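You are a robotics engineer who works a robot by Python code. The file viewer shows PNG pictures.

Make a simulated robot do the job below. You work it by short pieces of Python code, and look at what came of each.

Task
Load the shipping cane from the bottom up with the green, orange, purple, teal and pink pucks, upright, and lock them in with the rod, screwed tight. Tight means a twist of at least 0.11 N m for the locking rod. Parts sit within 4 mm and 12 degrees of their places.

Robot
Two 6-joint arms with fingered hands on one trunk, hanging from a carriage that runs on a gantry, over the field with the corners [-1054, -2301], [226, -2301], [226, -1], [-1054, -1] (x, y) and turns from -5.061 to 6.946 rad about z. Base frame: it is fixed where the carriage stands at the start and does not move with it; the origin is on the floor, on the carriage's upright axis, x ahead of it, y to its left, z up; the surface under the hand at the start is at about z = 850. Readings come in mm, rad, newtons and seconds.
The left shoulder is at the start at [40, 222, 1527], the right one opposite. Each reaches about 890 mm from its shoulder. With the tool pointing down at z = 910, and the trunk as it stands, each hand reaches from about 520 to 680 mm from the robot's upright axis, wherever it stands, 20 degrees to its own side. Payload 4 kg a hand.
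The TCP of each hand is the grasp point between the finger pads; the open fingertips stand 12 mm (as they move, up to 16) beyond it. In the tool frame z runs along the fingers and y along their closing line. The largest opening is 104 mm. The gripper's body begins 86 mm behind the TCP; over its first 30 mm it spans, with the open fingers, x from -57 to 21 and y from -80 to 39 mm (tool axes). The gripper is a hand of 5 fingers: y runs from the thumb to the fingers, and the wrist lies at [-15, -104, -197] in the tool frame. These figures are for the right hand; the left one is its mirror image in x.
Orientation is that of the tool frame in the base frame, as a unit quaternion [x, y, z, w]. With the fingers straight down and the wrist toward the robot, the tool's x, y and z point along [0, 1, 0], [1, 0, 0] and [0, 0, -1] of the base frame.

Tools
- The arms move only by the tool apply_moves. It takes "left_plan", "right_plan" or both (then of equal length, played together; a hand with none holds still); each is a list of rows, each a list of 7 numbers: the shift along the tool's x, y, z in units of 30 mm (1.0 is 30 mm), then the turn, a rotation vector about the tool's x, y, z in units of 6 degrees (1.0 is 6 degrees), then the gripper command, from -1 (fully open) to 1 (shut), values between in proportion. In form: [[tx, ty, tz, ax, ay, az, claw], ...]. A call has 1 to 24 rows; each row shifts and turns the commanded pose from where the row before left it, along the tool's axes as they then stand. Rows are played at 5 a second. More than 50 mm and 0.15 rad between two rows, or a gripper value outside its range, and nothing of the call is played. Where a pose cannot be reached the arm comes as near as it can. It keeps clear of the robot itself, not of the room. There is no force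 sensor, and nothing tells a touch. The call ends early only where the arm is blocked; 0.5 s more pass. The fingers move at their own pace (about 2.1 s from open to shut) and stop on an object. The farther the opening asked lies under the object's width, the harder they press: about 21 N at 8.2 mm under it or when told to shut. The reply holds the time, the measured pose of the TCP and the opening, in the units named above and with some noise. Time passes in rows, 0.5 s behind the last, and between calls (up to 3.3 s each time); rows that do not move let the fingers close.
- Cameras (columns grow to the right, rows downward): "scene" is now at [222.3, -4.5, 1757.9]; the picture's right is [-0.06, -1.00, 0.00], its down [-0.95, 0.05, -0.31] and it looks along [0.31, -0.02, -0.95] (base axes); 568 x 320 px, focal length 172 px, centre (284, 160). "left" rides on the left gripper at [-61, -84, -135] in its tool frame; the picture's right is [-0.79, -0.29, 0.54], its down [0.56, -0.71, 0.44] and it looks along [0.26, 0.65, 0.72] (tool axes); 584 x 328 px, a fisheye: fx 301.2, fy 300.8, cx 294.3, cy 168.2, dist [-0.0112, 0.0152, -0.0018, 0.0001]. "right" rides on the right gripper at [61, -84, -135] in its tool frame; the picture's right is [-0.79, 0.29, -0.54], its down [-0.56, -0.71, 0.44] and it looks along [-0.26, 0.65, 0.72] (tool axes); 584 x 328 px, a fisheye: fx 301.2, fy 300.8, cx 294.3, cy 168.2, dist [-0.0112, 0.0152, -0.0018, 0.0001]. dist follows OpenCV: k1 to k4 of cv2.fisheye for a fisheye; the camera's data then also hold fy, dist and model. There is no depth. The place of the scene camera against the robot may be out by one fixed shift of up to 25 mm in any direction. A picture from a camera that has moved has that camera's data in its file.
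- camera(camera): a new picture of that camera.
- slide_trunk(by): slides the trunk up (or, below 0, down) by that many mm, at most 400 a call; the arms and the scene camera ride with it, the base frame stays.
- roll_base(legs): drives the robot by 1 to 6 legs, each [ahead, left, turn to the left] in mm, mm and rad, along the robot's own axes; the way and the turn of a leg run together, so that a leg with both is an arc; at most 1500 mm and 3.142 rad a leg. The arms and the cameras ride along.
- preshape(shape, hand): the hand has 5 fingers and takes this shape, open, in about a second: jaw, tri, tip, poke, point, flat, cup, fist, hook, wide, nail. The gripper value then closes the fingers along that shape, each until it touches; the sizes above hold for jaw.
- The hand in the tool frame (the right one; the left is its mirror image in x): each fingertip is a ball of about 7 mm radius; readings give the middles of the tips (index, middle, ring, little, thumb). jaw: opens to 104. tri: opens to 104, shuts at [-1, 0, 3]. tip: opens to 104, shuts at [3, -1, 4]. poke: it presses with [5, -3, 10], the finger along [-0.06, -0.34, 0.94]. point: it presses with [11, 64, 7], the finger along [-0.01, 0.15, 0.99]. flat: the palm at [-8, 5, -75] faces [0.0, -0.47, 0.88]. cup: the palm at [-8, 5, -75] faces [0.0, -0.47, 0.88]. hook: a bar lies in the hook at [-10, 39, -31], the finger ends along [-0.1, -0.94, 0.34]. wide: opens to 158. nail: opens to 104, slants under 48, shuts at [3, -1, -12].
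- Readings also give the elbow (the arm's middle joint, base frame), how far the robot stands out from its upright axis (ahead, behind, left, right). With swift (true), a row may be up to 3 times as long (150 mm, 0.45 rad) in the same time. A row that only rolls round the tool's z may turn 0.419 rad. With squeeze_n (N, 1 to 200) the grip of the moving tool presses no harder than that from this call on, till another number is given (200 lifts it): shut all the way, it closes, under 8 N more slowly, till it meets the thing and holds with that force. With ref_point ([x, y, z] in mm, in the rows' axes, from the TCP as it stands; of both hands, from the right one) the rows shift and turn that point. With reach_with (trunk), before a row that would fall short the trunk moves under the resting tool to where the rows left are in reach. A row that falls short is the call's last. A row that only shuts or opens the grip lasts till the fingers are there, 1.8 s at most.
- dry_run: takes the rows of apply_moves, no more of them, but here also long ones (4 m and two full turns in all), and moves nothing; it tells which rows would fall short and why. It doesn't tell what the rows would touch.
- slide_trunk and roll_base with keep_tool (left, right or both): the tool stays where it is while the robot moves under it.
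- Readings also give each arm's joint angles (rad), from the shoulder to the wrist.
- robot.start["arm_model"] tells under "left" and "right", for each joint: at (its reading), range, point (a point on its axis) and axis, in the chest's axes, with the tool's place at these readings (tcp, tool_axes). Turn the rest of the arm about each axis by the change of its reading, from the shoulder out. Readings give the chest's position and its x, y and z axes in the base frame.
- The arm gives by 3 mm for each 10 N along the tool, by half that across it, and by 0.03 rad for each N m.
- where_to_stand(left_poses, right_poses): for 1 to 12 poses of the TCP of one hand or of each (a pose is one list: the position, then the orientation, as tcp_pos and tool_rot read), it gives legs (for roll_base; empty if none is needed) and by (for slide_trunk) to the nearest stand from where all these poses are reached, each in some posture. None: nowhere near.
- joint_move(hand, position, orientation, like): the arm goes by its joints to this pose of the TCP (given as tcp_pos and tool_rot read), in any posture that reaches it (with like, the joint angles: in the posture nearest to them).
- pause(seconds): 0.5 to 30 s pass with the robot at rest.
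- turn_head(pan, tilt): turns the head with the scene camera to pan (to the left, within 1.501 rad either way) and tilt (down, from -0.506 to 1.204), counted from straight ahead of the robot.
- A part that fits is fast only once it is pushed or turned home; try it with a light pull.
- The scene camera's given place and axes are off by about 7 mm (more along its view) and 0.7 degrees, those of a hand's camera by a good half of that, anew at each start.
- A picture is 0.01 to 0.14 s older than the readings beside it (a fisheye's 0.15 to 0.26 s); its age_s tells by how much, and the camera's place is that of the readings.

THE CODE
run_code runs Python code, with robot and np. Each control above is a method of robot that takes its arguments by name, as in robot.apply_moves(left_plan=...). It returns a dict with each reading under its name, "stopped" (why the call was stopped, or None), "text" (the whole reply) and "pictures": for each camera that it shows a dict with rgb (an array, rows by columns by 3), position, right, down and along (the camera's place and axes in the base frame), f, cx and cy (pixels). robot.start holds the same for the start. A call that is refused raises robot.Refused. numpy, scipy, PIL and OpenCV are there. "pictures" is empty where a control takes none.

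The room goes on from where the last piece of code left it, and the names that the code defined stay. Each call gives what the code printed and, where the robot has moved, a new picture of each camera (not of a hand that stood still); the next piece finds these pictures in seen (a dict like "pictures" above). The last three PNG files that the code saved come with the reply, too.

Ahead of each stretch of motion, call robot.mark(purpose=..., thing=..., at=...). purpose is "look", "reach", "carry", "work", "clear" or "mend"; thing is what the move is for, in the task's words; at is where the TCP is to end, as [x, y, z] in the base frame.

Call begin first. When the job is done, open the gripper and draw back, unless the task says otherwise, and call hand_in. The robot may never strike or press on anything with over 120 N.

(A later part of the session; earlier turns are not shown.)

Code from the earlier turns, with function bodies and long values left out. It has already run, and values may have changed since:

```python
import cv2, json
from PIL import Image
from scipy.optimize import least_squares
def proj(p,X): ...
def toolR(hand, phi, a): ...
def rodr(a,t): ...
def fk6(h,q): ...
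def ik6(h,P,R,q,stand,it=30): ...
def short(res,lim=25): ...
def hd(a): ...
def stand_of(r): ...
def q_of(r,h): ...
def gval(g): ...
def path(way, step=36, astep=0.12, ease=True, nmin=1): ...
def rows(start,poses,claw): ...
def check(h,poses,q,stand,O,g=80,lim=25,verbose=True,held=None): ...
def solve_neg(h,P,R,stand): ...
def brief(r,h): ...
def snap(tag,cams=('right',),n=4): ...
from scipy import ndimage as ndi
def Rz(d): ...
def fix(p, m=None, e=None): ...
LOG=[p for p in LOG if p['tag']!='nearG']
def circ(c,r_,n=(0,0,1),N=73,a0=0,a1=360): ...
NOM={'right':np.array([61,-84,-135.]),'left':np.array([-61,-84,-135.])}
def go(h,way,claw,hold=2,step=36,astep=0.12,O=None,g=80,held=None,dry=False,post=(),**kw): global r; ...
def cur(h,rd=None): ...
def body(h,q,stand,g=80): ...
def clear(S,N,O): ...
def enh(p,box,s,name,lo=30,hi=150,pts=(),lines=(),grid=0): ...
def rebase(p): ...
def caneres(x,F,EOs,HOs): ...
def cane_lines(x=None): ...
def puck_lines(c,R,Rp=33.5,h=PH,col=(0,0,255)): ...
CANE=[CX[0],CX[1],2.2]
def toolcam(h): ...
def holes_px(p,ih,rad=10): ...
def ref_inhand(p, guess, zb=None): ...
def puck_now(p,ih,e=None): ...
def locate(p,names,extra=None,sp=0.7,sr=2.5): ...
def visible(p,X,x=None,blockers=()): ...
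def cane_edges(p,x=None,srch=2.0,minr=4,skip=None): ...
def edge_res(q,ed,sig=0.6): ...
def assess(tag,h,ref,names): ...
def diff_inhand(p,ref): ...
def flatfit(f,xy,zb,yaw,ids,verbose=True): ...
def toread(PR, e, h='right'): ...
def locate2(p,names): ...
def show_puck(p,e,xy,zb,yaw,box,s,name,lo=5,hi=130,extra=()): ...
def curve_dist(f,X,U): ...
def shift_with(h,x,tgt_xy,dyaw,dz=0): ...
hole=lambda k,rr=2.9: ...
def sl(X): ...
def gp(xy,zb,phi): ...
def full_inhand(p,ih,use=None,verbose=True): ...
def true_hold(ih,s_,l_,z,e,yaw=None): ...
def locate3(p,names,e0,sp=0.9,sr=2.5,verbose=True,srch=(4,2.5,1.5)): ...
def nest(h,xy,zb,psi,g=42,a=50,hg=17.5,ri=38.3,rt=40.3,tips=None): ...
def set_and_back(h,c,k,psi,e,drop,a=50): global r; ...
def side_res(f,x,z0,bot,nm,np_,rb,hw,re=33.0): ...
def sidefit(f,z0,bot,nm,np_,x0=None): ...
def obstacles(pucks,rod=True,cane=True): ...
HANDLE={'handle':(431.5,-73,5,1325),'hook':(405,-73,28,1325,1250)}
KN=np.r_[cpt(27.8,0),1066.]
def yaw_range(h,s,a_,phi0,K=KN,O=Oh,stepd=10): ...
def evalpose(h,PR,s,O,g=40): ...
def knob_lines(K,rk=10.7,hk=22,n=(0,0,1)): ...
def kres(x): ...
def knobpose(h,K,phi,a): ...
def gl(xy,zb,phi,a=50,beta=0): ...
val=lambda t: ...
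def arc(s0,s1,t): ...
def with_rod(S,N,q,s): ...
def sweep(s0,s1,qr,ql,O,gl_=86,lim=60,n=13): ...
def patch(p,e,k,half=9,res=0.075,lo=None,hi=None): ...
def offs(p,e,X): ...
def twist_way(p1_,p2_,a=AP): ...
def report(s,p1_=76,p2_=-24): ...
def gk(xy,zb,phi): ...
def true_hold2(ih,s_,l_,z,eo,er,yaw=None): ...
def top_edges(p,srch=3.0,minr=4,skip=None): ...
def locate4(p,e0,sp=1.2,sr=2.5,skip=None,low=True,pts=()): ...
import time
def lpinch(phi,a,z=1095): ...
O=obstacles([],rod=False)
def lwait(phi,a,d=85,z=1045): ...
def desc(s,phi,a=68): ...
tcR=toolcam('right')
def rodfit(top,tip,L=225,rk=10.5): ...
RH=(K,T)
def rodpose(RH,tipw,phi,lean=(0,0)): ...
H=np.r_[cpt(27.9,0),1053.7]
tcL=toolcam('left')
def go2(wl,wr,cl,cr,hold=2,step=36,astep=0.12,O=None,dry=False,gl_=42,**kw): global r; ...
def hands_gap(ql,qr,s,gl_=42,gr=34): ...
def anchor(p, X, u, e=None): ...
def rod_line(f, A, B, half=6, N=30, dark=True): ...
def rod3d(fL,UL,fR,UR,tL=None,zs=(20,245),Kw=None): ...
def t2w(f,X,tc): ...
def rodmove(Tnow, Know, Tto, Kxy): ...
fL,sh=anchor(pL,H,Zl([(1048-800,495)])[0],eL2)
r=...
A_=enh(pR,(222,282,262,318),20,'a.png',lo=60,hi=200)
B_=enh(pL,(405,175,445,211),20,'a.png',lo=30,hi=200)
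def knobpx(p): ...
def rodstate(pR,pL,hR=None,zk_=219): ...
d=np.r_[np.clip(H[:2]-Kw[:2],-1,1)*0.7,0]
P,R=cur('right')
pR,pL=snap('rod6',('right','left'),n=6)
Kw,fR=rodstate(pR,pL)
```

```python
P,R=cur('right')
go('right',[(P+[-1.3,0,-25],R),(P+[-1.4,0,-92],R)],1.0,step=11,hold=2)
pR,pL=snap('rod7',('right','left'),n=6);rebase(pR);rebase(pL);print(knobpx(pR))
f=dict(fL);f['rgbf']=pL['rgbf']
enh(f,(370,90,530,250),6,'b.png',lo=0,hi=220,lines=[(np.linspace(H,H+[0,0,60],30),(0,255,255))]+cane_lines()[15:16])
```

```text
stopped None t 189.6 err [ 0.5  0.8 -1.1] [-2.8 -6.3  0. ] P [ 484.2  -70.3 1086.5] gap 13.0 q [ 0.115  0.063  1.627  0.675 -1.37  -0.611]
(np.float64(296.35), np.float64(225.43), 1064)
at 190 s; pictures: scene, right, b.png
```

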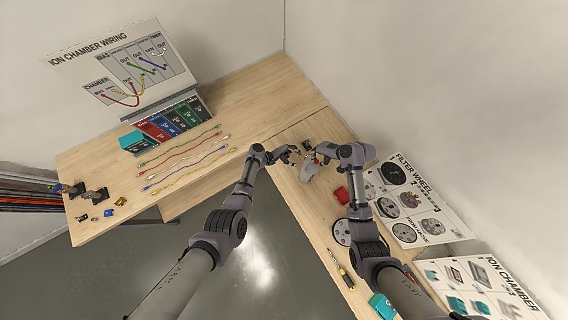

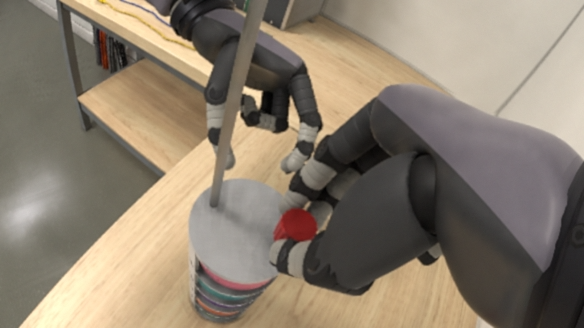

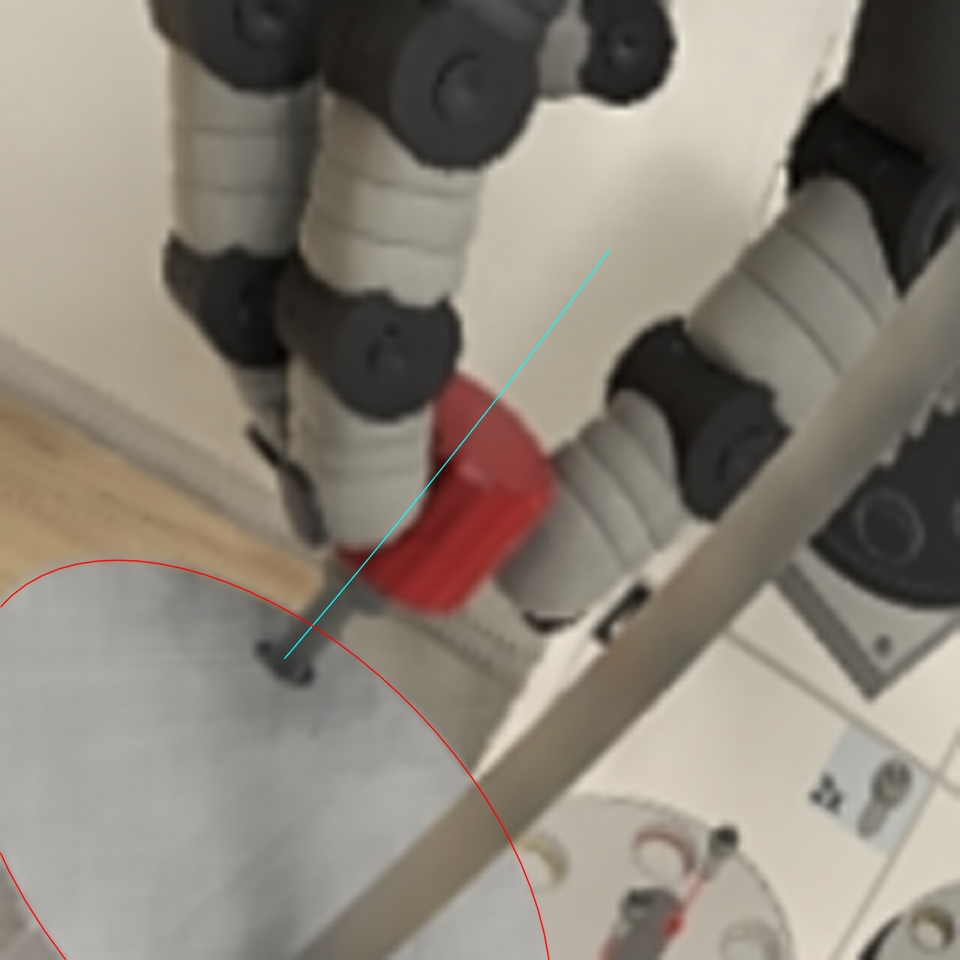

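```python
L_=[(circ(H+[0,0,z],rr,N=37),col) for z,rr,col in ((13,5.5,(255,255,0)),(20,10.2,(0,255,255)),(36.5,10.2,(0,255,0)))]
A_=enh(f,(400,140,475,215),10,'b.png',lo=0,hi=200);B_=enh(f,(400,140,475,215),10,'b.png',lo=0,hi=200,lines=L_,pts=[(np.array([H+[0,0,z] for z in range(0,45,5)]),(255,255,255))]);Image.fromarray(np.hstack([A_,B_])).save('b.png')
P,R=cur('right');print(np.array(r['right_fingertips'])@R.T+P-H, P+R@RH[0]-H)
```

```text
[[-12.537  11.026  30.386]
 [  3.776  14.988  25.786]
 [ 41.914   5.912  86.904]
 [ 60.124   5.348  89.03 ]
 [ -0.103 -14.958  30.228]] [ 0.024  0.132 39.784]
at 190 s; pictures: b.png
```

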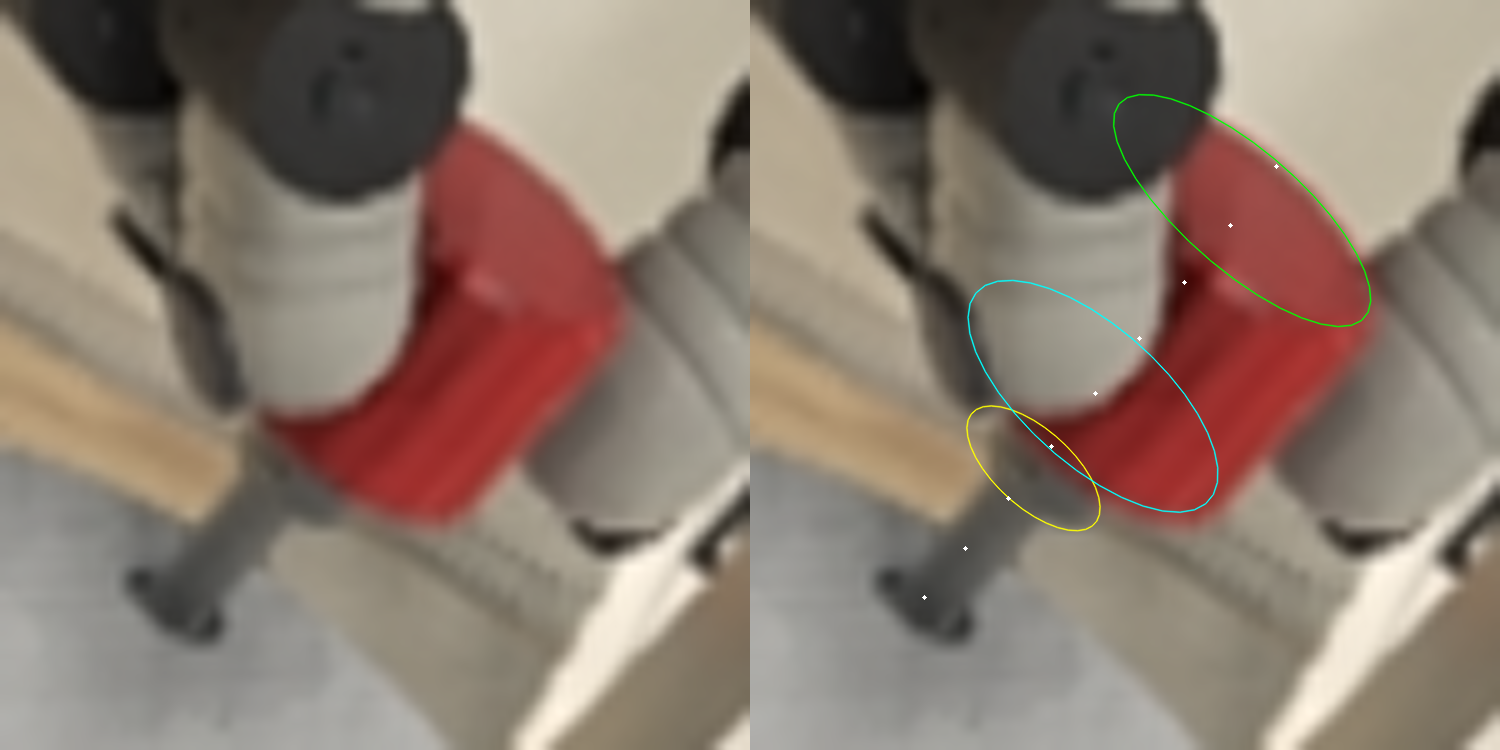

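```python
go('right',[(P+[0,-0.5,-11],R)],1.0,step=4,hold=2)
pR,pL=snap('rod8',('right','left'),n=8);rebase(pR);rebase(pL);print(knobpx(pR))
def knobview(pL,zt,name='b.png',box=(392,150,467,225)):
    f=dict(fL);f['rgbf']=pL['rgbf']
    L_=[(circ(H+[0,0,z],rr,N=37),col) for z,rr,col in ((zt-23.3,5.2,(255,255,0)),(zt-18.3,10.5,(0,255,255)),(zt,10.3,(0,255,0)))]+cane_lines()[15:16]
    A_=enh(f,box,10,name,lo=0,hi=200);B_=enh(f,box,10,name,lo=0,hi=200,lines=L_);Image.fromarray(np.hstack([A_,B_])).save(name)
knobview(pL,26.5)
```

```text
stopped None t 190.8 err [-0.2  0.2  0.2] [ 0.6  0.9 -0.1] P [ 484.   -70.6 1075.6] gap 13.0 q [ 0.117  0.061  1.592  0.679 -1.344 -0.632]
(np.float64(296.15), np.float64(225.89), 1078)
at 191 s; pictures: scene, right, b.png
```

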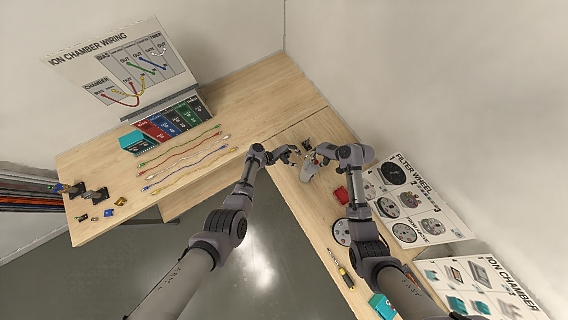

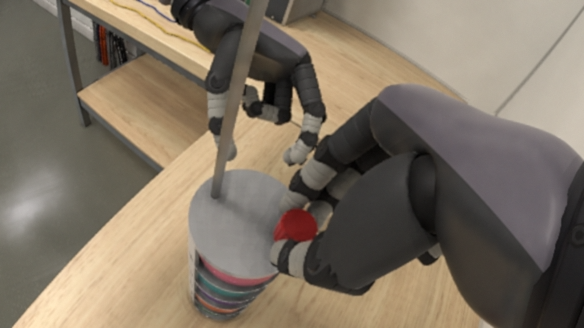

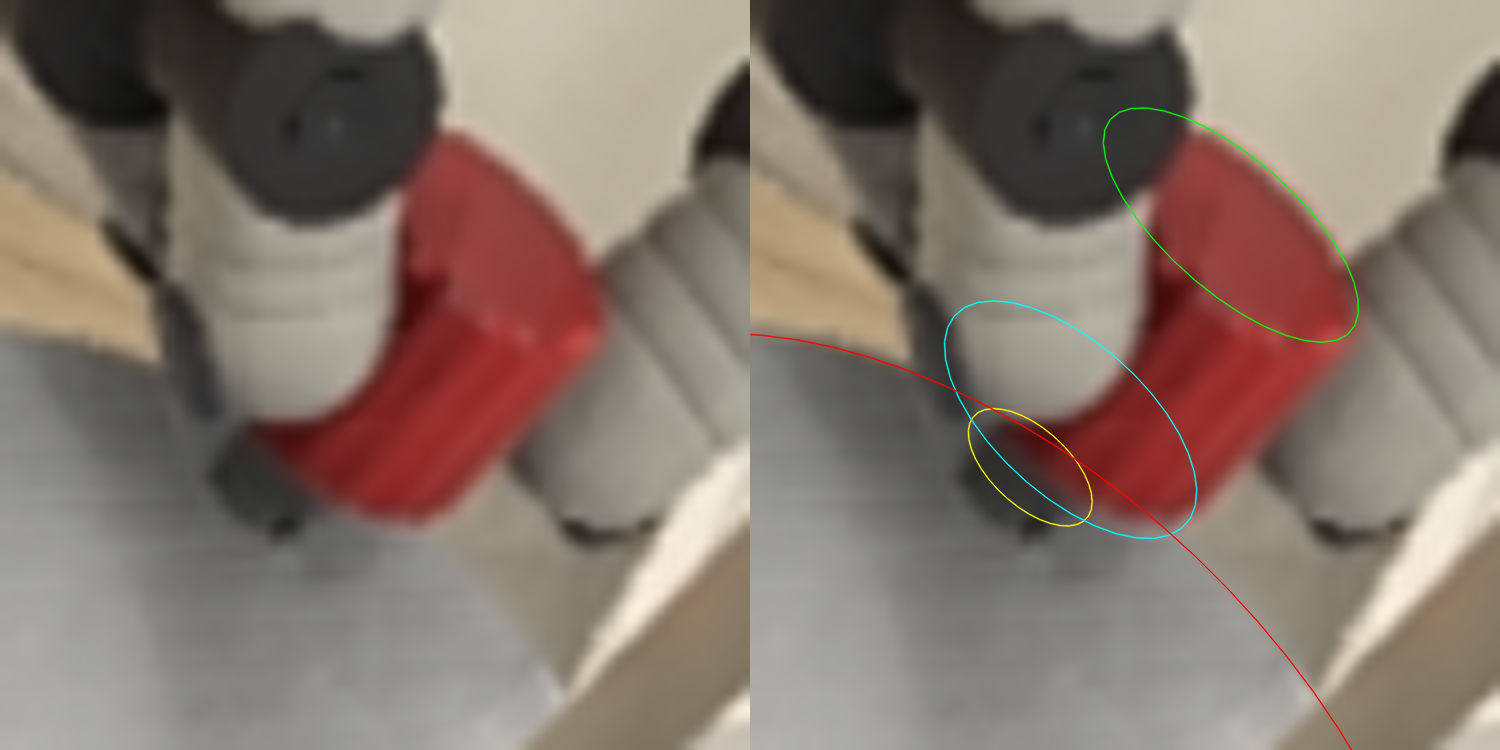

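```python
def phi_of(R): return np.degrees(np.arctan2(-R[0,1],R[1,1]))
def turn_way(dphi,dz,axis=None,n=None):
    P,R=cur('right');A=(P+R@RH[0]) if axis is None else np.r_[axis,0];n=n or max(2,int(abs(dphi)/6));W=[]
    for t in np.linspace(0,1,n+1)[1:]:
        M=Rz(dphi*t);W.append((A+M@(P-A)+[0,0,dz*min(1,t*2)],M@R))
    return W
P,R=cur('right');print(phi_of(R),P+R@RH[0])
W=turn_way(-65-phi_of(R),-1.5)
check('right',W,q_of(r,'right'),stand_of(r),O,g=20,verbose=1)
robot.mark(purpose='work',thing='locking rod',at=[float(v) for v in W[-1][0]])
go('right',W,1.0,astep=0.13,hold=2)
pR,pL=snap('rod9',('right','left'),n=8);rebase(pR);rebase(pL);print(knobpx(pR))
knobview(pL,25.5)
```

```text
11.998086523947872 [ 485.533  -71.63  1082.651]
12 rows; joint margin 0.07 err 0.0 q [-0.12 -0.33  1.62 -0.59 -0.82  0.83] {'cane': (8.5, 'middle', 1), 'handle': (8.9, 'cam', 11), 'hook': (7.2, 'cam', 11)}
stopped None t 192.9 err [-0.9 -0.4  1.7] [  3.9  -4.5 413.3] P [ 485.3  -70.3 1075.8] gap 13.0 q [-0.106 -0.208  1.723 -0.089 -0.902  0.255]
(np.float64(296.48), np.float64(226.85), 1078)
at 193 s; pictures: scene, right, b.png
```

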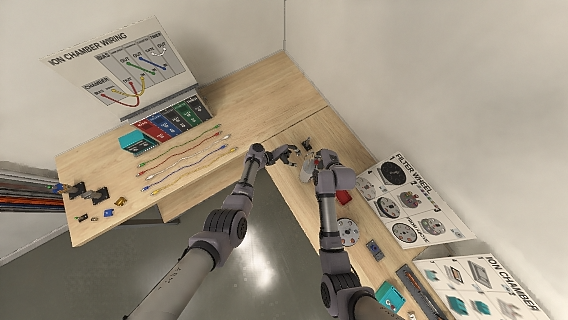

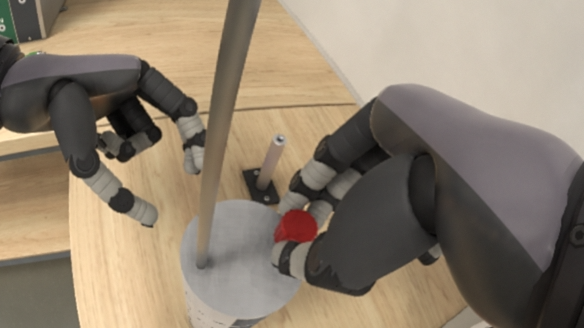

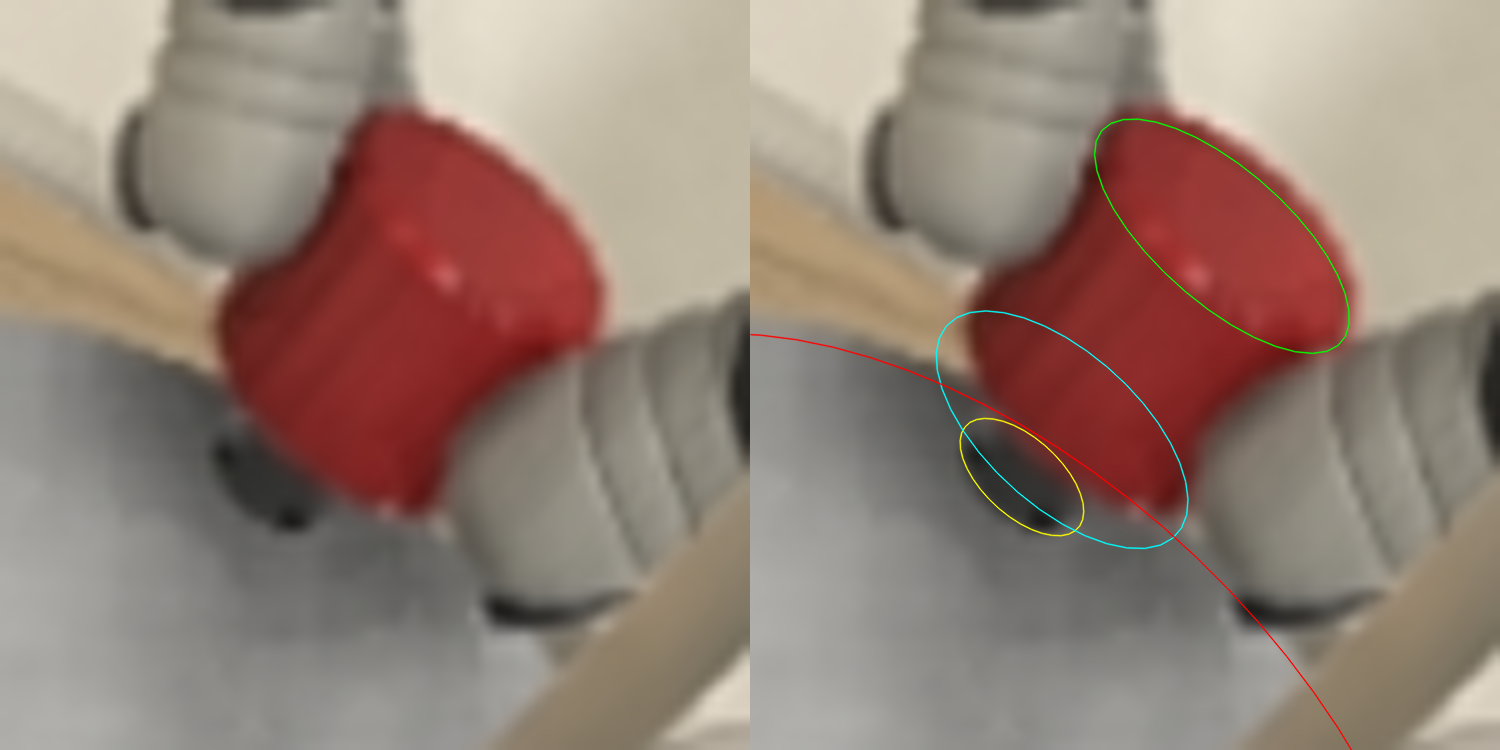

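```python
print(r['text'][-900:])
p8=[p for p in LOG if p['tag']=='rod8' and p['cam']=='left'][-1]
def shift(pa,pb,box):
    x0,y0,x1,y1=box;a=pa['rgbf'][y0:y1,x0:x1].mean(2).astype(np.float32);b=pb['rgbf'][y0:y1,x0:x1].mean(2).astype(np.float32)
    w=np.eye(2,3,dtype=np.float32);cc,w=cv2.findTransformECC(a,b,w,cv2.MOTION_TRANSLATION,(3,100,1e-5),None,3);return w[:,2].round(2),round(cc,3)
BOX={'tray':(425,290,490,328),'board':(490,200,580,300),'plateL':(350,195,385,245),'handle':(400,240,440,280),'caneLow':(262,285,345,328),'caneR':(370,295,420,328),'corner':(40,0,130,60)}
for k,b in BOX.items(): print(k,shift(p8,pL,b))
Image.fromarray(np.vstack([p8['rgb'],pL['rgb']])).resize((1168,1312),Image.BICUBIC).save('l.png')
```

```text
1.035, -0.913, -0.557]
left_elbow: [91.7, -135.6, 1338.7]
right_tcp_pos: [485.6, -71.0, 1075.9]
right_tool_rot: [0.348, 0.927, 0.06, -0.126]
right_finger_gap: 13.0
right_shape: tri
right_fingertips: [[5.6, 11.7, 4.4], [-9.7, 12.3, 4.7], [-26.8, -3.4, -64.1], [-43.2, -7.7, -71.1], [0.2, -17.2, 2.6]]
right_joint angles: [-0.106, -0.208, 0.0, 1.723, -0.089, -0.902, 0.255]
right_elbow: [265.1, -441.1, 1281.8]
right hand out of reach, approached as far as the arm can: row 9 (row 9: the arm would meet the robot's body; short by 0.0 mm and 0.122 rad)
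right joints allow a turn about the tool's z of: [0.0, -2.793]
trunk travel left (down, up): [-793.0, 7.0]
robot x, y, heading: [109.4, -400.1, 1.085]
stands out: [572.0, 94.0, 290.0, 289.0]
chest position: [112.5, -398.7, 1620.1]
chest axes: [[0.4682, 0.8836, -0.0001], [-0.8836, 0.4682, 0.0002], [0.0002, 0.0, 1.0]]
head pan, tilt: [-0.056, 1.251]
tray (array([-0.34, -0.71], dtype=float32), 0.993)
board (array([-0.06, -0.26], dtype=float32), 0.98)
plateL (array([ 0.24, -1.09], dtype=float32), 0.876)
handle (array([-1.02, -2.36], dtype=float32), 0.957)
caneLow (array([ 0.03, -0.2 ], dtype=float32), 0.978)
caneR (array([ 2.57, -2.44], dtype=float32), 0.839)
corner (array([-0.16,  0.04], dtype=float32), 0.936)
at 193 s; pictures: l.png
```

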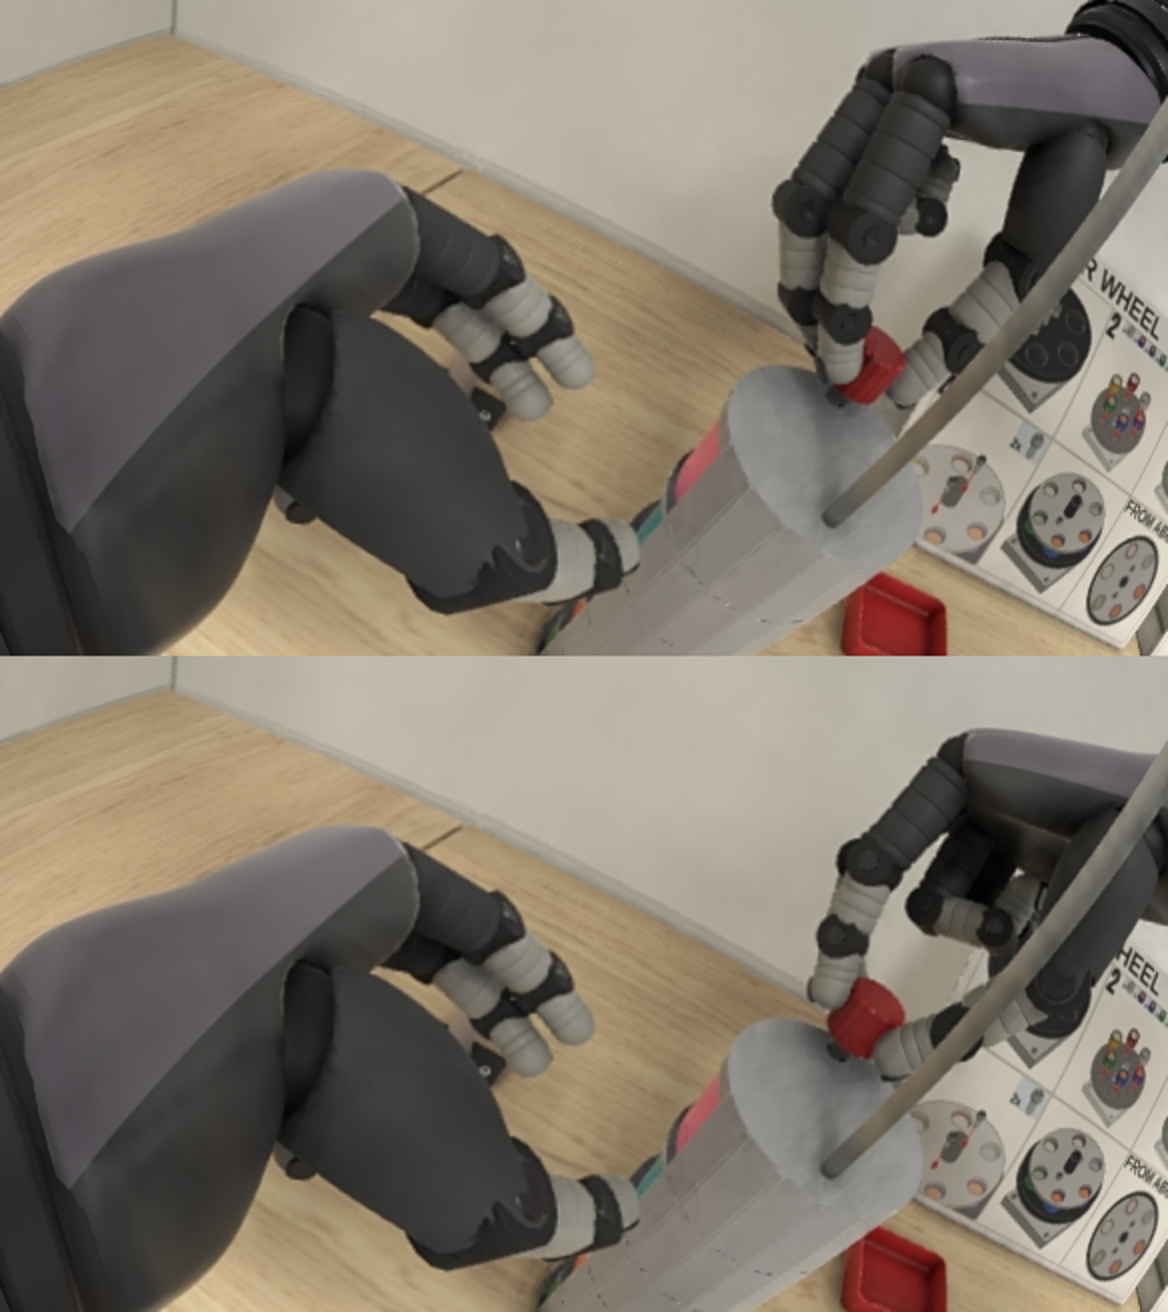

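```python
S1=stand_of(r)
def lhold(phi,a,z=1010.,back=1.0):
    R=toolR('left',phi,a);return np.r_[CANE[:2],z]+hd(phi)*back-R@np.array([-3,0,3.5]),R
Oc={'top':(CANE[0],CANE[1],37.1,1053.7,1048),'core':(CANE[0],CANE[1],33.5,1048),**HANDLE,'tube':O['tube']}
qrs={ph:solve_neg('right',*knobpose('right',[KN[0],KN[1],1070],ph,71),S1)[0] for ph in (-41,0,40,70)}
for z in (1010.,971.):
 for ph in (115,125,135,145):
  for a_ in (15,25,35):
    P,R=lhold(ph,a_,z);q,er,m=ik6('left',P,R,q_of(r,'left'),S1)
    if er>1 or m<0.03: continue
    cam=P+R@NOM['left'];Kc=H+[0,0,15];t=(431.5-Kc[0])/(cam[0]-Kc[0]);off=(Kc+(cam-Kc)*t)[1]+73
    S,N=body('left',q,S1,88)
    print(z,ph,a_,'m',round(m,2),q.round(2),proj(tcL,(Kc-P)@R).round().tolist(),'handle off',round(off),short(clear(S,N,Oc),14),min(hands_gap(q,qr_,S1,88) for qr_ in qrs.values()))
```

```text
1010.0 135 35 m 0.05 [ 0.3  -0.35  0.79  0.95 -0.77 -0.54] [[355.0, 124.0]] handle off 0 {'top': (7.7, 'index'), 'core': (4.5, 'ring')} (23, 'index', 'middle')
1010.0 145 25 m 0.1 [ 0.28 -0.3   0.73  1.33 -0.69 -0.69] [[373.0, 138.0]] handle off -2 {'top': (13.5, 'index'), 'core': (2.7, 'ring')} (32, 'index', 'middle')
971.0 145 35 m 0.09 [ 0.38 -0.31  0.5   1.34 -0.54 -0.86] [[399.0, 66.0]] handle off -7 {'core': (4.5, 'ring')} (54, 'index', 'middle')
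at 193 s; pictures: none, as the robot has not moved
```

```python
Pl,Rl=cur('left')
for z in (1010.,971.):
 for ph in (145,155,165,175,190):
  for a_ in (5,15,25,35):
    P,R=lhold(ph,a_,z);q,er,m=ik6('left',P,R,q_of(r,'left'),S1)
    if er>1 or m<0.03: continue
    cam=P+R@NOM['left'];Kc=H+[0,0,15];t=(431.5-Kc[0])/(cam[0]-Kc[0]);off=(Kc+(cam-Kc)*t)[1]+73
    S,N=body('left',q,S1,88)
    txt=robot.dry_run(left_plan=rows((Pl,Rl),[(P,R)],gval(88)))['text']
    print(z,ph,a_,'m',round(m,2),q.round(2),proj(tcL,(Kc-P)@R).round().tolist(),'off',round(off),short(clear(S,N,Oc),14),min(hands_gap(q,qr_,S1,88) for qr_ in qrs.values()),txt[:90].replace('\n',' '))
```

```text
1010.0 145 25 m 0.1 [ 0.28 -0.3   0.73  1.33 -0.69 -0.69] [[373.0, 138.0]] off -2 {'top': (13.5, 'index'), 'core': (2.7, 'ring')} (32, 'index', 'middle') left hand would fall short: row 1 (row 1: the arm would meet the robot's body; short by 68
1010.0 155 25 m 0.06 [ 0.15 -0.34  0.89  1.33 -0.55 -0.66] [[379.0, 144.0]] off -10 {'top': (13.5, 'index'), 'core': (2.7, 'ring')} (35, 'index', 'middle') left hand would fall short: row 1 (row 1: the arm would meet the robot's body; short by 72
1010.0 165 15 m 0.15 [ 0.3  -0.26  0.41  2.23 -0.67 -1.36] [[390.0, 161.0]] off -15 {'core': (-0.3, 'ring'), 'handle': (10.5, 'ring')} (41, 'index', 'middle') left hand would fall short: row 1 (row 1: the arm would meet the robot's body; short by 73
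971.0 145 35 m 0.09 [ 0.38 -0.31  0.5   1.34 -0.54 -0.86] [[399.0, 66.0]] off -7 {'core': (4.5, 'ring')} (54, 'index', 'middle') left hand would fall short: row 1 (row 1: the arm would meet the robot's body; short by 86
971.0 155 35 m 0.04 [ 0.22 -0.36  0.73  1.25 -0.41 -0.73] [[408.0, 71.0]] off -15 {'core': (4.5, 'ring')} (56, 'index', 'middle') left hand would fall short: row 1 (row 1: the arm would meet the robot's body; short by 90
971.0 175 35 m 0.05 [ 0.12 -0.35  0.73  2.25 -0.2  -1.58] [[423.0, 83.0]] off -35 {'core': (4.5, 'ring'), 'handle': (10.3, 'ring')} (61, 'index', 'middle') left hand would fall short: row 1 (row 1: the arm would meet the robot's body; short by 94
at 193 s; pictures: scene
```

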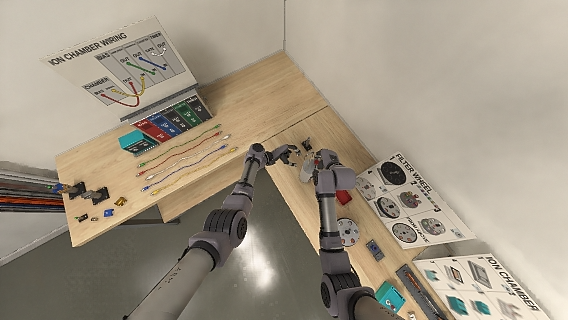

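```python
print(txt)
def fkw(h,q,s):
    p,R,_,_=fk6(h,q);C=rodr([0,0,1],s[3]);return C@p+s[:3],C@R
def probe(h,q):
    c=cur(h);q0=q_of(r,h);ps=[fkw(h,q0+(np.array(q)-q0)*t,S1) for t in np.linspace(0,1,7)[1:]]
    t=robot.dry_run(**{h+'_plan':rows(c,ps,1.0 if h=='right' else gval(42))})['text'];return t
ql=q_of(r,'left')
for q0_ in (0.2,0.47,0.8):
    out=[]
    for q1_ in (-0.15,-0.2,-0.23,-0.26,-0.3,-0.35):
        q=ql.copy();q[0]=q0_;q[1]=q1_;q[2]=1.2;t=probe('left',q);out.append((q1_,'body' if 'body' in t else 'short' if 'short' in t else 'ok'))
    print(q0_,out)
```

```text
left hand would fall short: row 1 (row 1: the arm would meet the robot's body; short by 94.0 mm and 0.768 rad; no clear posture reaches the last pose from here; with reach_with the robot looks for a place from which the rows are in reach)
left fingertips at the last pose, as now bent (base frame): [[466.0, -42.0, 974.0], [456.0, -41.0, 959.0], [395.0, -71.0, 980.0], [380.0, -73.0, 971.0], [456.0, -98.0, 968.0]]
0.2 [(-0.15, 'ok'), (-0.2, 'body'), (-0.23, 'body'), (-0.26, 'body'), (-0.3, 'body'), (-0.35, 'body')]
0.47 [(-0.15, 'ok'), (-0.2, 'ok'), (-0.23, 'ok'), (-0.26, 'ok'), (-0.3, 'body'), (-0.35, 'body')]
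0.8 [(-0.15, 'ok'), (-0.2, 'ok'), (-0.23, 'ok'), (-0.26, 'ok'), (-0.3, 'ok'), (-0.35, 'ok')]
at 193 s; pictures: scene
```

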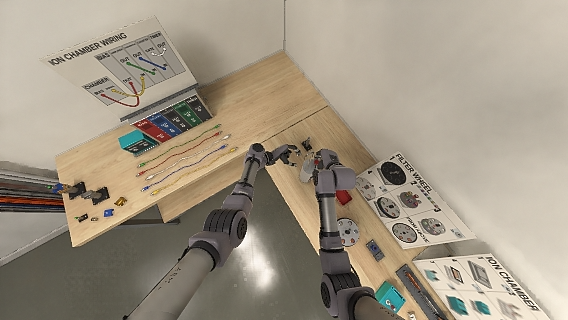

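```python
def bm(q): return q[1]-(-0.185-0.35*max(0,q[0]-0.25))
def rrange(s,a_=70,Kz=1070,stepd=5,phi0=10):
    K=[KN[0],KN[1],Kz];q0,m=solve_neg('right',*knobpose('right',K,phi0,a_),s)
    if q0 is None or m<0.05 or bm(q0)<0: return (0,0)
    out=[]
    for sg in (-1,1):
        q=q0;last=phi0
        for k in range(1,30):
            phi=phi0+sg*k*stepd
            if phi<-60 or phi>72: break
            q,er,m=ik6('right',*knobpose('right',K,phi,a_),q,np.array(s,float),it=6)
            if er>1 or min(m,-q[4]-0.15)<0.06 or bm(q)<0: break
            last=phi
        out.append(last)
    return tuple(out)
print(rrange(S1),rrange(S1,73.5))
t0=time.time();res=[]
for yaw in (0.7,0.8,0.9,1.0,1.1,1.2):
 for x_ in (20,70,120,170,215):
  for y_ in (-300,-350,-400,-450,-500,-550):
   for z_ in (1500,1560,1620):
    s=np.array([x_,y_,z_,yaw]);best=(-9,)
    for ph,a_ in ((110,20),(125,20),(110,35),(125,35),(140,30),(95,25)):
        q,er,m=ik6('left',*lhold(ph,a_),ql,s,it=12)
        if er<1:
            m=min(m,bm(q),-q[4]-0.15)
            if m>best[0]: best=(round(float(m),2),ph,a_)
    if best[0]<0.03: continue
    rg=rrange(s)
    res.append((rg[1]-rg[0],rg,s.tolist(),best))
 if time.time()-t0>150: print('cut',yaw);break
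res.sort(key=lambda v:-v[0])
for v in res[:25]: print(v)
print(time.time()-t0)
```

```text
(-40, 70) (-35, 70)
(105, (-40, 65), [20.0, -300.0, 1560.0, 0.7], (0.04, 110, 20))
(100, (-40, 60), [70.0, -500.0, 1500.0, 1.1], (0.03, 125, 35))
(95, (-25, 70), [70.0, -400.0, 1560.0, 0.9], (0.05, 125, 20))
(95, (-45, 50), [70.0, -450.0, 1500.0, 1.1], (0.06, 125, 20))
(90, (-20, 70), [120.0, -350.0, 1620.0, 0.9], (0.05, 125, 20))
(90, (-30, 60), [70.0, -450.0, 1500.0, 1.0], (0.05, 110, 35))
(90, (-20, 70), [170.0, -500.0, 1560.0, 1.2], (0.09, 125, 35))
(80, (-20, 60), [20.0, -350.0, 1500.0, 0.7], (0.15, 95, 25))
(80, (-30, 50), [20.0, -400.0, 1500.0, 0.8], (0.17, 110, 20))
(80, (-20, 60), [70.0, -350.0, 1560.0, 0.8], (0.09, 110, 20))
(80, (-25, 55), [70.0, -350.0, 1620.0, 0.8], (0.07, 110, 35))
(80, (-20, 60), [120.0, -300.0, 1620.0, 0.8], (0.08, 110, 20))
(80, (-35, 45), [20.0, -450.0, 1500.0, 0.9], (0.11, 125, 20))
(80, (-30, 50), [70.0, -400.0, 1620.0, 0.9], (0.04, 125, 35))
(80, (-40, 40), [70.0, -400.0, 1500.0, 1.0], (0.09, 110, 20))
(80, (-10, 70), [120.0, -450.0, 1560.0, 1.0], (0.18, 125, 20))
(80, (-40, 40), [70.0, -550.0, 1500.0, 1.1], (0.05, 140, 30))
(80, (-10, 70), [170.0, -450.0, 1620.0, 1.1], (0.1, 125, 35))
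(80, (-10, 70), [170.0, -550.0, 1500.0, 1.2], (0.11, 125, 35))
(75, (-35, 40), [70.0, -300.0, 1560.0, 0.8], (0.05, 95, 25))
(75, (-15, 60), [70.0, -450.0, 1500.0, 0.9], (0.08, 110, 35))
(75, (-25, 50), [70.0, -500.0, 1500.0, 1.0], (0.04, 125, 35))
(75, (-5, 70), [215.0, -450.0, 1620.0, 1.2], (0.06, 125, 35))
(70, (0, 70), [120.0, -350.0, 1620.0, 0.8], (0.08, 125, 20))
(70, (0, 70), [120.0, -400.0, 1560.0, 0.9], (0.2, 110, 20))
13.556793212890625
at 193 s; pictures: none, as the robot has not moved
```

```python
K0=np.array([-2.5,-1.4,3.7]);AX=np.array([485.3,-71.6])
def kp(phi,z,a=70,ax=None):
    R=toolR('right',phi,a);return np.r_[AX if ax is None else ax,z]-R@K0,R
def swing(p0,p1,z0,z1,a0=70,a1=70,ax0=None,ax1=None):
    n=max(2,int(abs(p1-p0)/6));ax0=AX if ax0 is None else ax0;ax1=AX if ax1 is None else ax1
    return [kp(p0+(p1-p0)*t,z0+(z1-z0)*t,a0+(a1-a0)*t,ax0+(ax1-ax0)*t) for t in np.linspace(0,1,n+1)[1:]]
P,R=cur('right');print(P+R@K0,phi_of(R))
W=swing(phi_of(R),68,1075,1075,73.5,70)
ps=path([cur('right')]+W,astep=0.14);check('right',ps,q_of(r,'right'),S1,O,g=34)
print(robot.dry_run(right_plan=rows(cur('right'),ps,gval(34)))['text'][:300])
r=robot.apply_moves(right_plan=[[0,0,0,0,0,0,gval(34)]]);brief(r,'right')
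pR,pL=snap('rel1',('right','left'),n=8);rebase(pR);rebase(pL);knobview(pL,26.3,'a.png')
for k,b in BOX.items(): print(k,shift(p8,pL,b))
go('right',W,gval(34),astep=0.14,hold=2)
pR,pL=snap('back1',('right','left'),n=8);rebase(pR);rebase(pL);print(knobpx(pR))
knobview(pL,26.3)
```

```text
[ 485.507  -72.184 1071.526] -41.31939428789471
15 rows; joint margin 0.15 err 0.0 q [ 0.56 -0.01  0.95  0.63 -1.86 -1.48] {'cane': (11.6, 'middle', 13), 'handle': (7.5, 'index', 14), 'hook': (14.0, 'cam', 0)}
every row is in reach
right fingertips at the last pose, as now bent (base frame): [[470.0, -75.0, 1078.0], [476.0, -61.0, 1072.0], [505.0, -30.0, 1131.0], [514.0, -15.0, 1131.0], [499.0, -80.0, 1076.0]]
None t 194.5 right [485.9, -70.9, 1075.5] [0.347, 0.928, 0.059, -0.126] gap 35.5 q [-0.105, -0.206, 0.0, 1.721, -0.089, -0.904, 0.251] stand [ 112.6   -398.6   1620.       1.084]
tray (array([-0.31, -0.22], dtype=float32), 0.988)
board (array([0.01, 0.12], dtype=float32), 0.937)
plateL (array([ 0.1, -0.8], dtype=float32), 0.953)
handle (array([-1.04, -1.29], dtype=float32), 0.965)
caneLow (array([-0.09, -0.14], dtype=float32), 0.985)
caneR (array([ 0.25, -0.85], dtype=float32), 0.973)
corner (array([-0.18,  0.14], dtype=float32), 0.917)
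stopped None t 198.0 err [-1.1 -0.6  1.6] [ 3.4 10.2 -0.4] P [ 482.5  -72.7 1080.9] gap 35.5 q [ 0.56  -0.003  0.956  0.648 -1.868 -1.473]
(np.float64(294.51), np.float64(234.46), 1091)
at 198 s; pictures: scene, right, a.png, b.png
```

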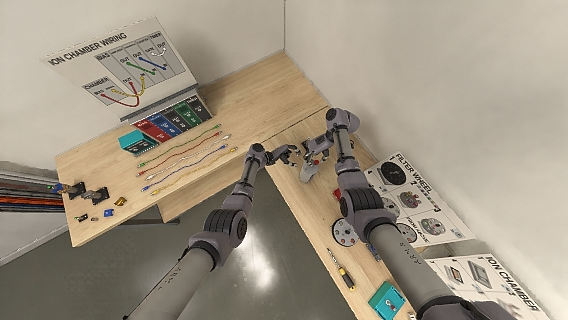

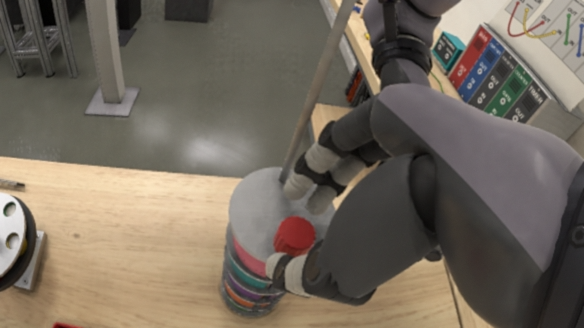

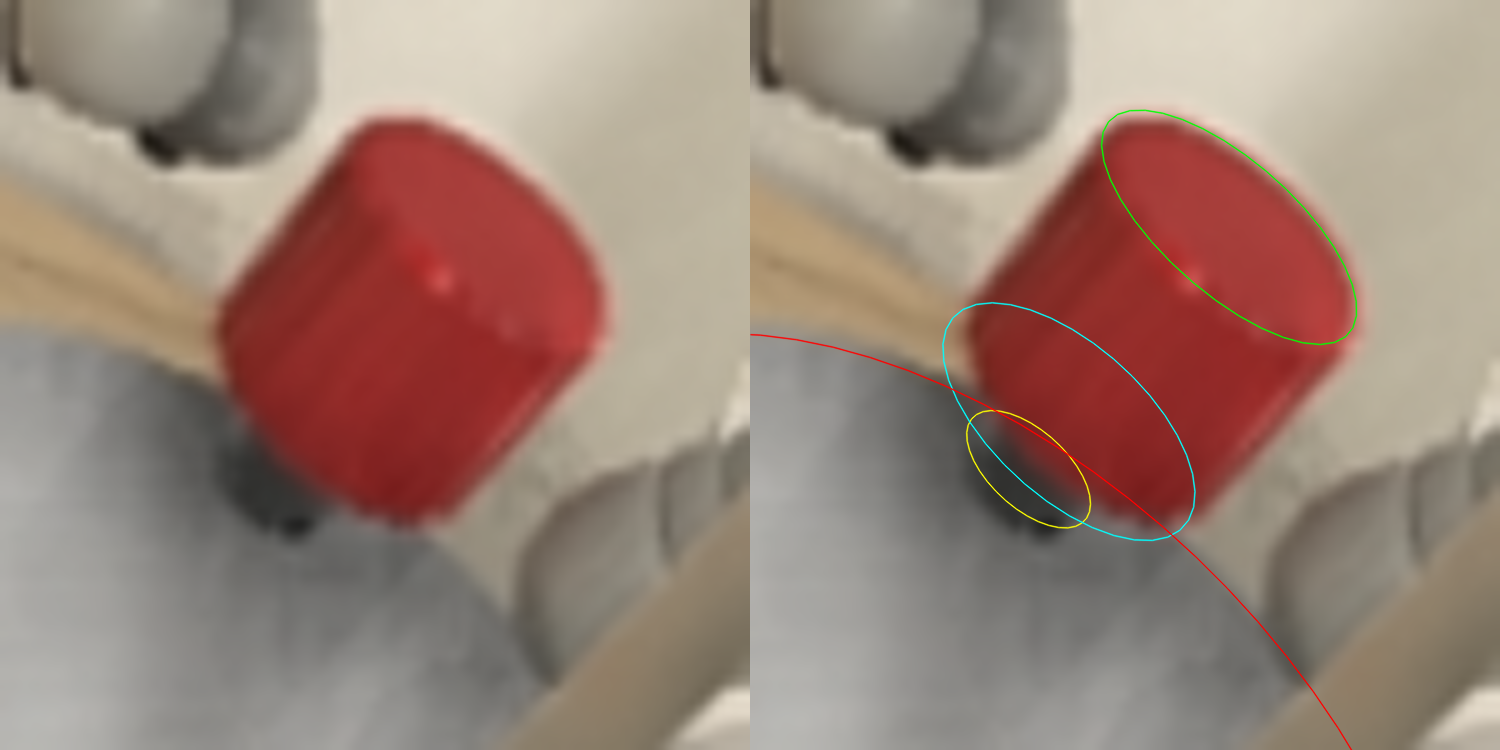

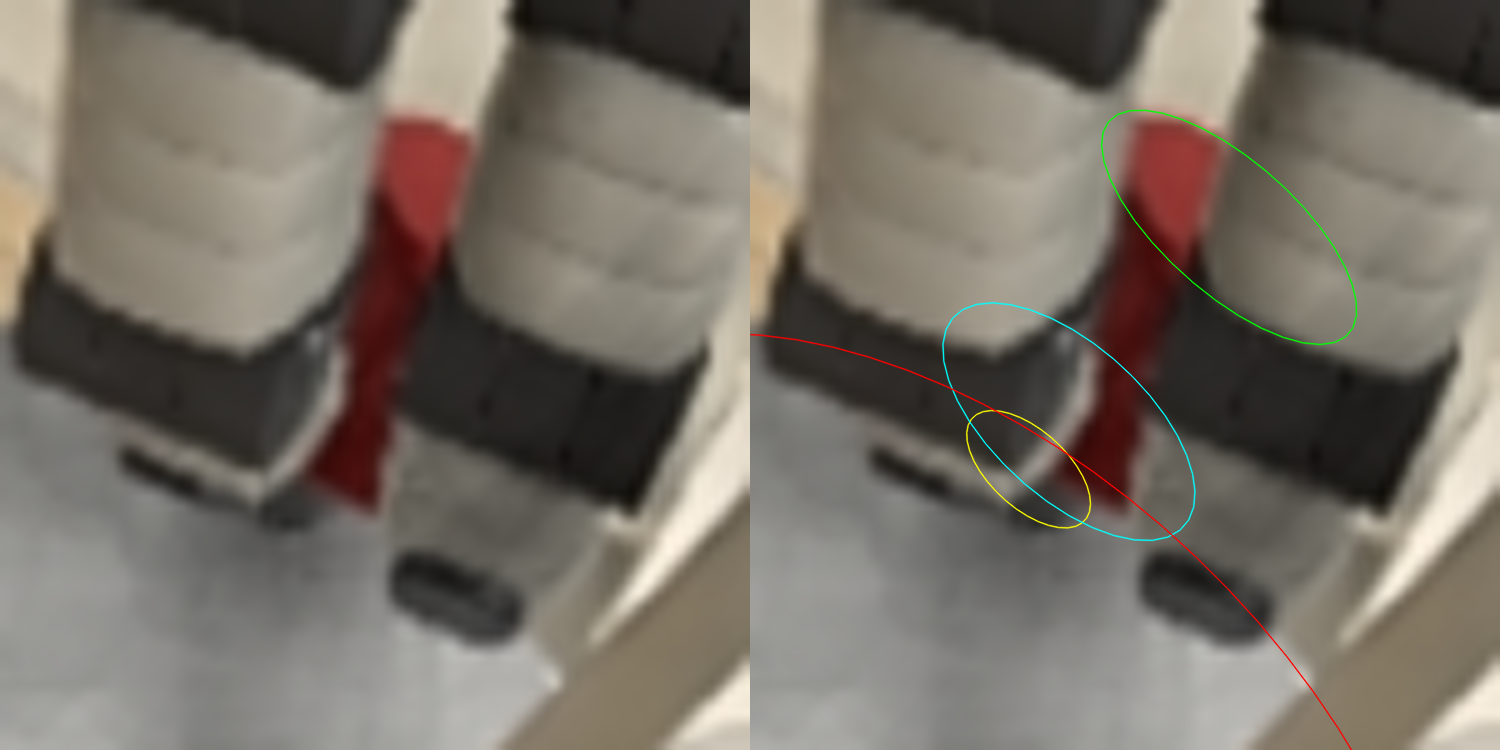

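```python
def knob_outline(p):
    g=p['rgbf'];red=g[...,0]-0.5*(g[...,1]+g[...,2]);red=red/(g.sum(2)/3+20)
    m=np.zeros(red.shape,bool);m[200:270,262:335]=red[200:270,262:335]>0.7;lab,n=ndi.label(m);m=lab==(np.bincount(lab.ravel())[1:].argmax()+1)
    ys,xs=np.nonzero(m);c=np.array([xs.mean()+2,ys.mean()-1]);out=[]
    ch=g[...,0]-0.5*(g[...,1]+g[...,2])
    for an in np.arange(-150,1,10.):
        d=np.array([np.cos(np.radians(an)),np.sin(np.radians(an))]);ss=np.arange(5,28,.25);Q=c+ss[:,None]*d;pr=ndi.map_coordinates(ch,[Q[:,1],Q[:,0]],order=1)
        dd=ndi.gaussian_filter1d(pr,2,order=1);out.append(c+ss[dd.argmin()]*d)
    return np.array(out)
def knob_in_hand(p,ztop=None,verbose=True):
    U=knob_outline(p);P,R=p['tool'];n=R.T@[0,0,1.]
    def mk(x): return R.T@(np.array([x[0],x[1],x[2]])-P)
    s=least_squares(lambda x:np.r_[curve_dist(tcR,circ(mk(x),10.0,n,N=361),U[2:])/0.4,(x[2]-ztop)/0.5],[*AX,ztop],loss='soft_l1')
    if verbose: print('knob top (readings)',s.x.round(2),'rms',np.sqrt(np.mean(s.fun**2)).round(2),'phi',phi_of(R).round(1),'hand axis',(P+R@K0).round(1))
    return s.x
for t in ('rod8','rod9','rel1','back1'):
    p=[p for p in LOG if p['tag']==t and p['cam']=='right'][-1];kx=knob_in_hand(p,1082.3)
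P,R=pR['tool'];f=fix(pR)
enh(f,(250,180,350,280),8,'a.png',lo=0,hi=220,lines=[(circ(kx,10),(0,255,0)),(circ(kx-[0,0,16.5],10.3),(0,255,255))])
```

```text
knob top (readings) [ 485.31  -71.43 1082.33] rms 0.48 phi 12.0 hand axis [ 485.8  -71.7 1071.6]
knob top (readings) [ 485.36  -72.4  1082.38] rms 0.72 phi -41.3 hand axis [ 485.5  -72.3 1071.5]
knob top (readings) [ 485.41  -72.93 1082.4 ] rms 0.76 phi -41.1 hand axis [ 486.1  -72.5 1070.8]
knob top (readings) [ 486.17  -72.2  1082.43] rms 0.63 phi 68.0 hand axis [ 484.4  -72.4 1076.5]
at 198 s; pictures: a.png
```

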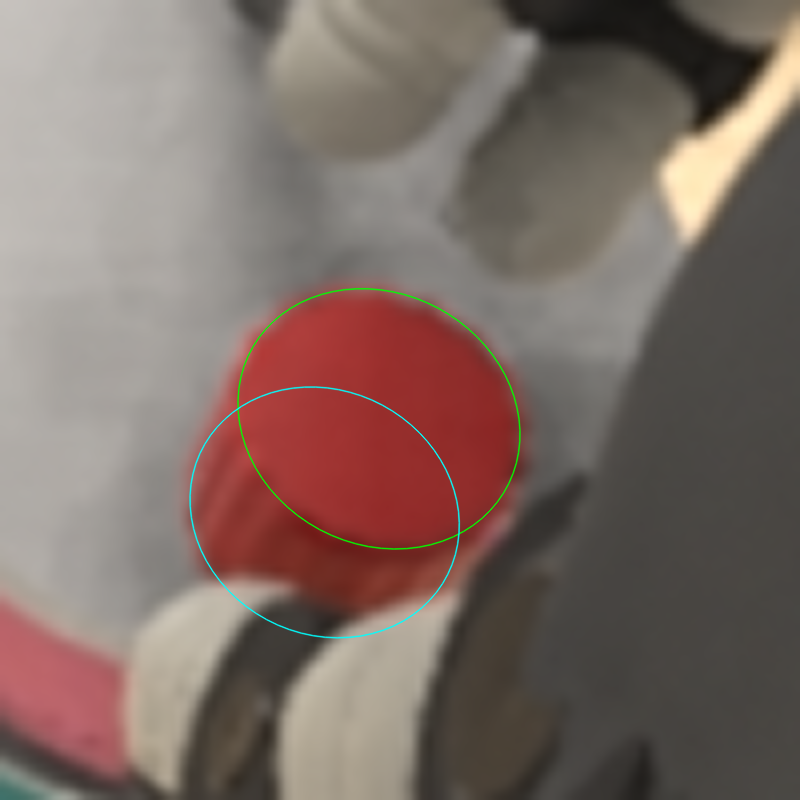

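```python
AX=np.array([485.7,-72.4])
def stroke(z,ax0,ax1,p0=68,p1=-38,feed=1.0,squeeze=12,astep=0.14,tag='st'):
    global r,pR,pL
    c=cur('right');G=kp(p0,z,70,ax0);W=swing(p0,p1,z-feed*0.6,z-feed,70,70,ax0,ax1);ps=path([G]+W,astep=astep)
    R_=rows(c,[G],gval(30))+[[0,0,0,0,0,0,1.0]]+rows(G,ps,1.0)+[[0,0,0,0,0,0,1.0]]
    r=robot.apply_moves(right_plan=R_,squeeze_n=squeeze)
    P,R=cur('right');print(r['stopped'],r['time'],'phi',phi_of(R).round(1),'axis',(P+R@K0).round(1),'gap',r['right_finger_gap'],'short' if 'short' in r['text'] else '',r['right_fingertips'][:2],r['right_fingertips'][4])
    pR,pL=snap(tag,('right','left'),n=8);rebase(pR);rebase(pL)
stroke(1074,np.array([486.1,-72.2]),np.array([485.4,-72.8]),tag='st2')
knob_in_hand(pR,1082.0);knobview(pL,26.0)
p1=[p for p in LOG if p['tag']=='rel1' and p['cam']=='left'][-1]
for k,b in BOX.items(): print(k,shift(p1,pL,b))
```

```text
None 202.8 phi -37.6 axis [ 485.4  -72.2 1073.6] gap 13.8  [[7.2, 12.3, 3.9], [-10.7, 13.0, 4.2]] [0.1, -17.0, 2.5]
knob top (readings) [ 486.14  -72.4  1082.03] rms 0.45 phi -37.6 hand axis [ 485.2  -72.1 1073.7]
tray (array([-0.17, -0.05], dtype=float32), 0.998)
board (array([-0.09,  0.02], dtype=float32), 0.935)
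plateL (array([-0.62,  0.62], dtype=float32), 0.842)
handle (array([-0.16, -0.26], dtype=float32), 0.962)
caneLow (array([-0.1 ,  0.02], dtype=float32), 0.995)
caneR (array([ 0.98, -0.56], dtype=float32), 0.968)
corner (array([-0.22, -0.02], dtype=float32), 0.943)
at 203 s; pictures: scene, right, b.png
```

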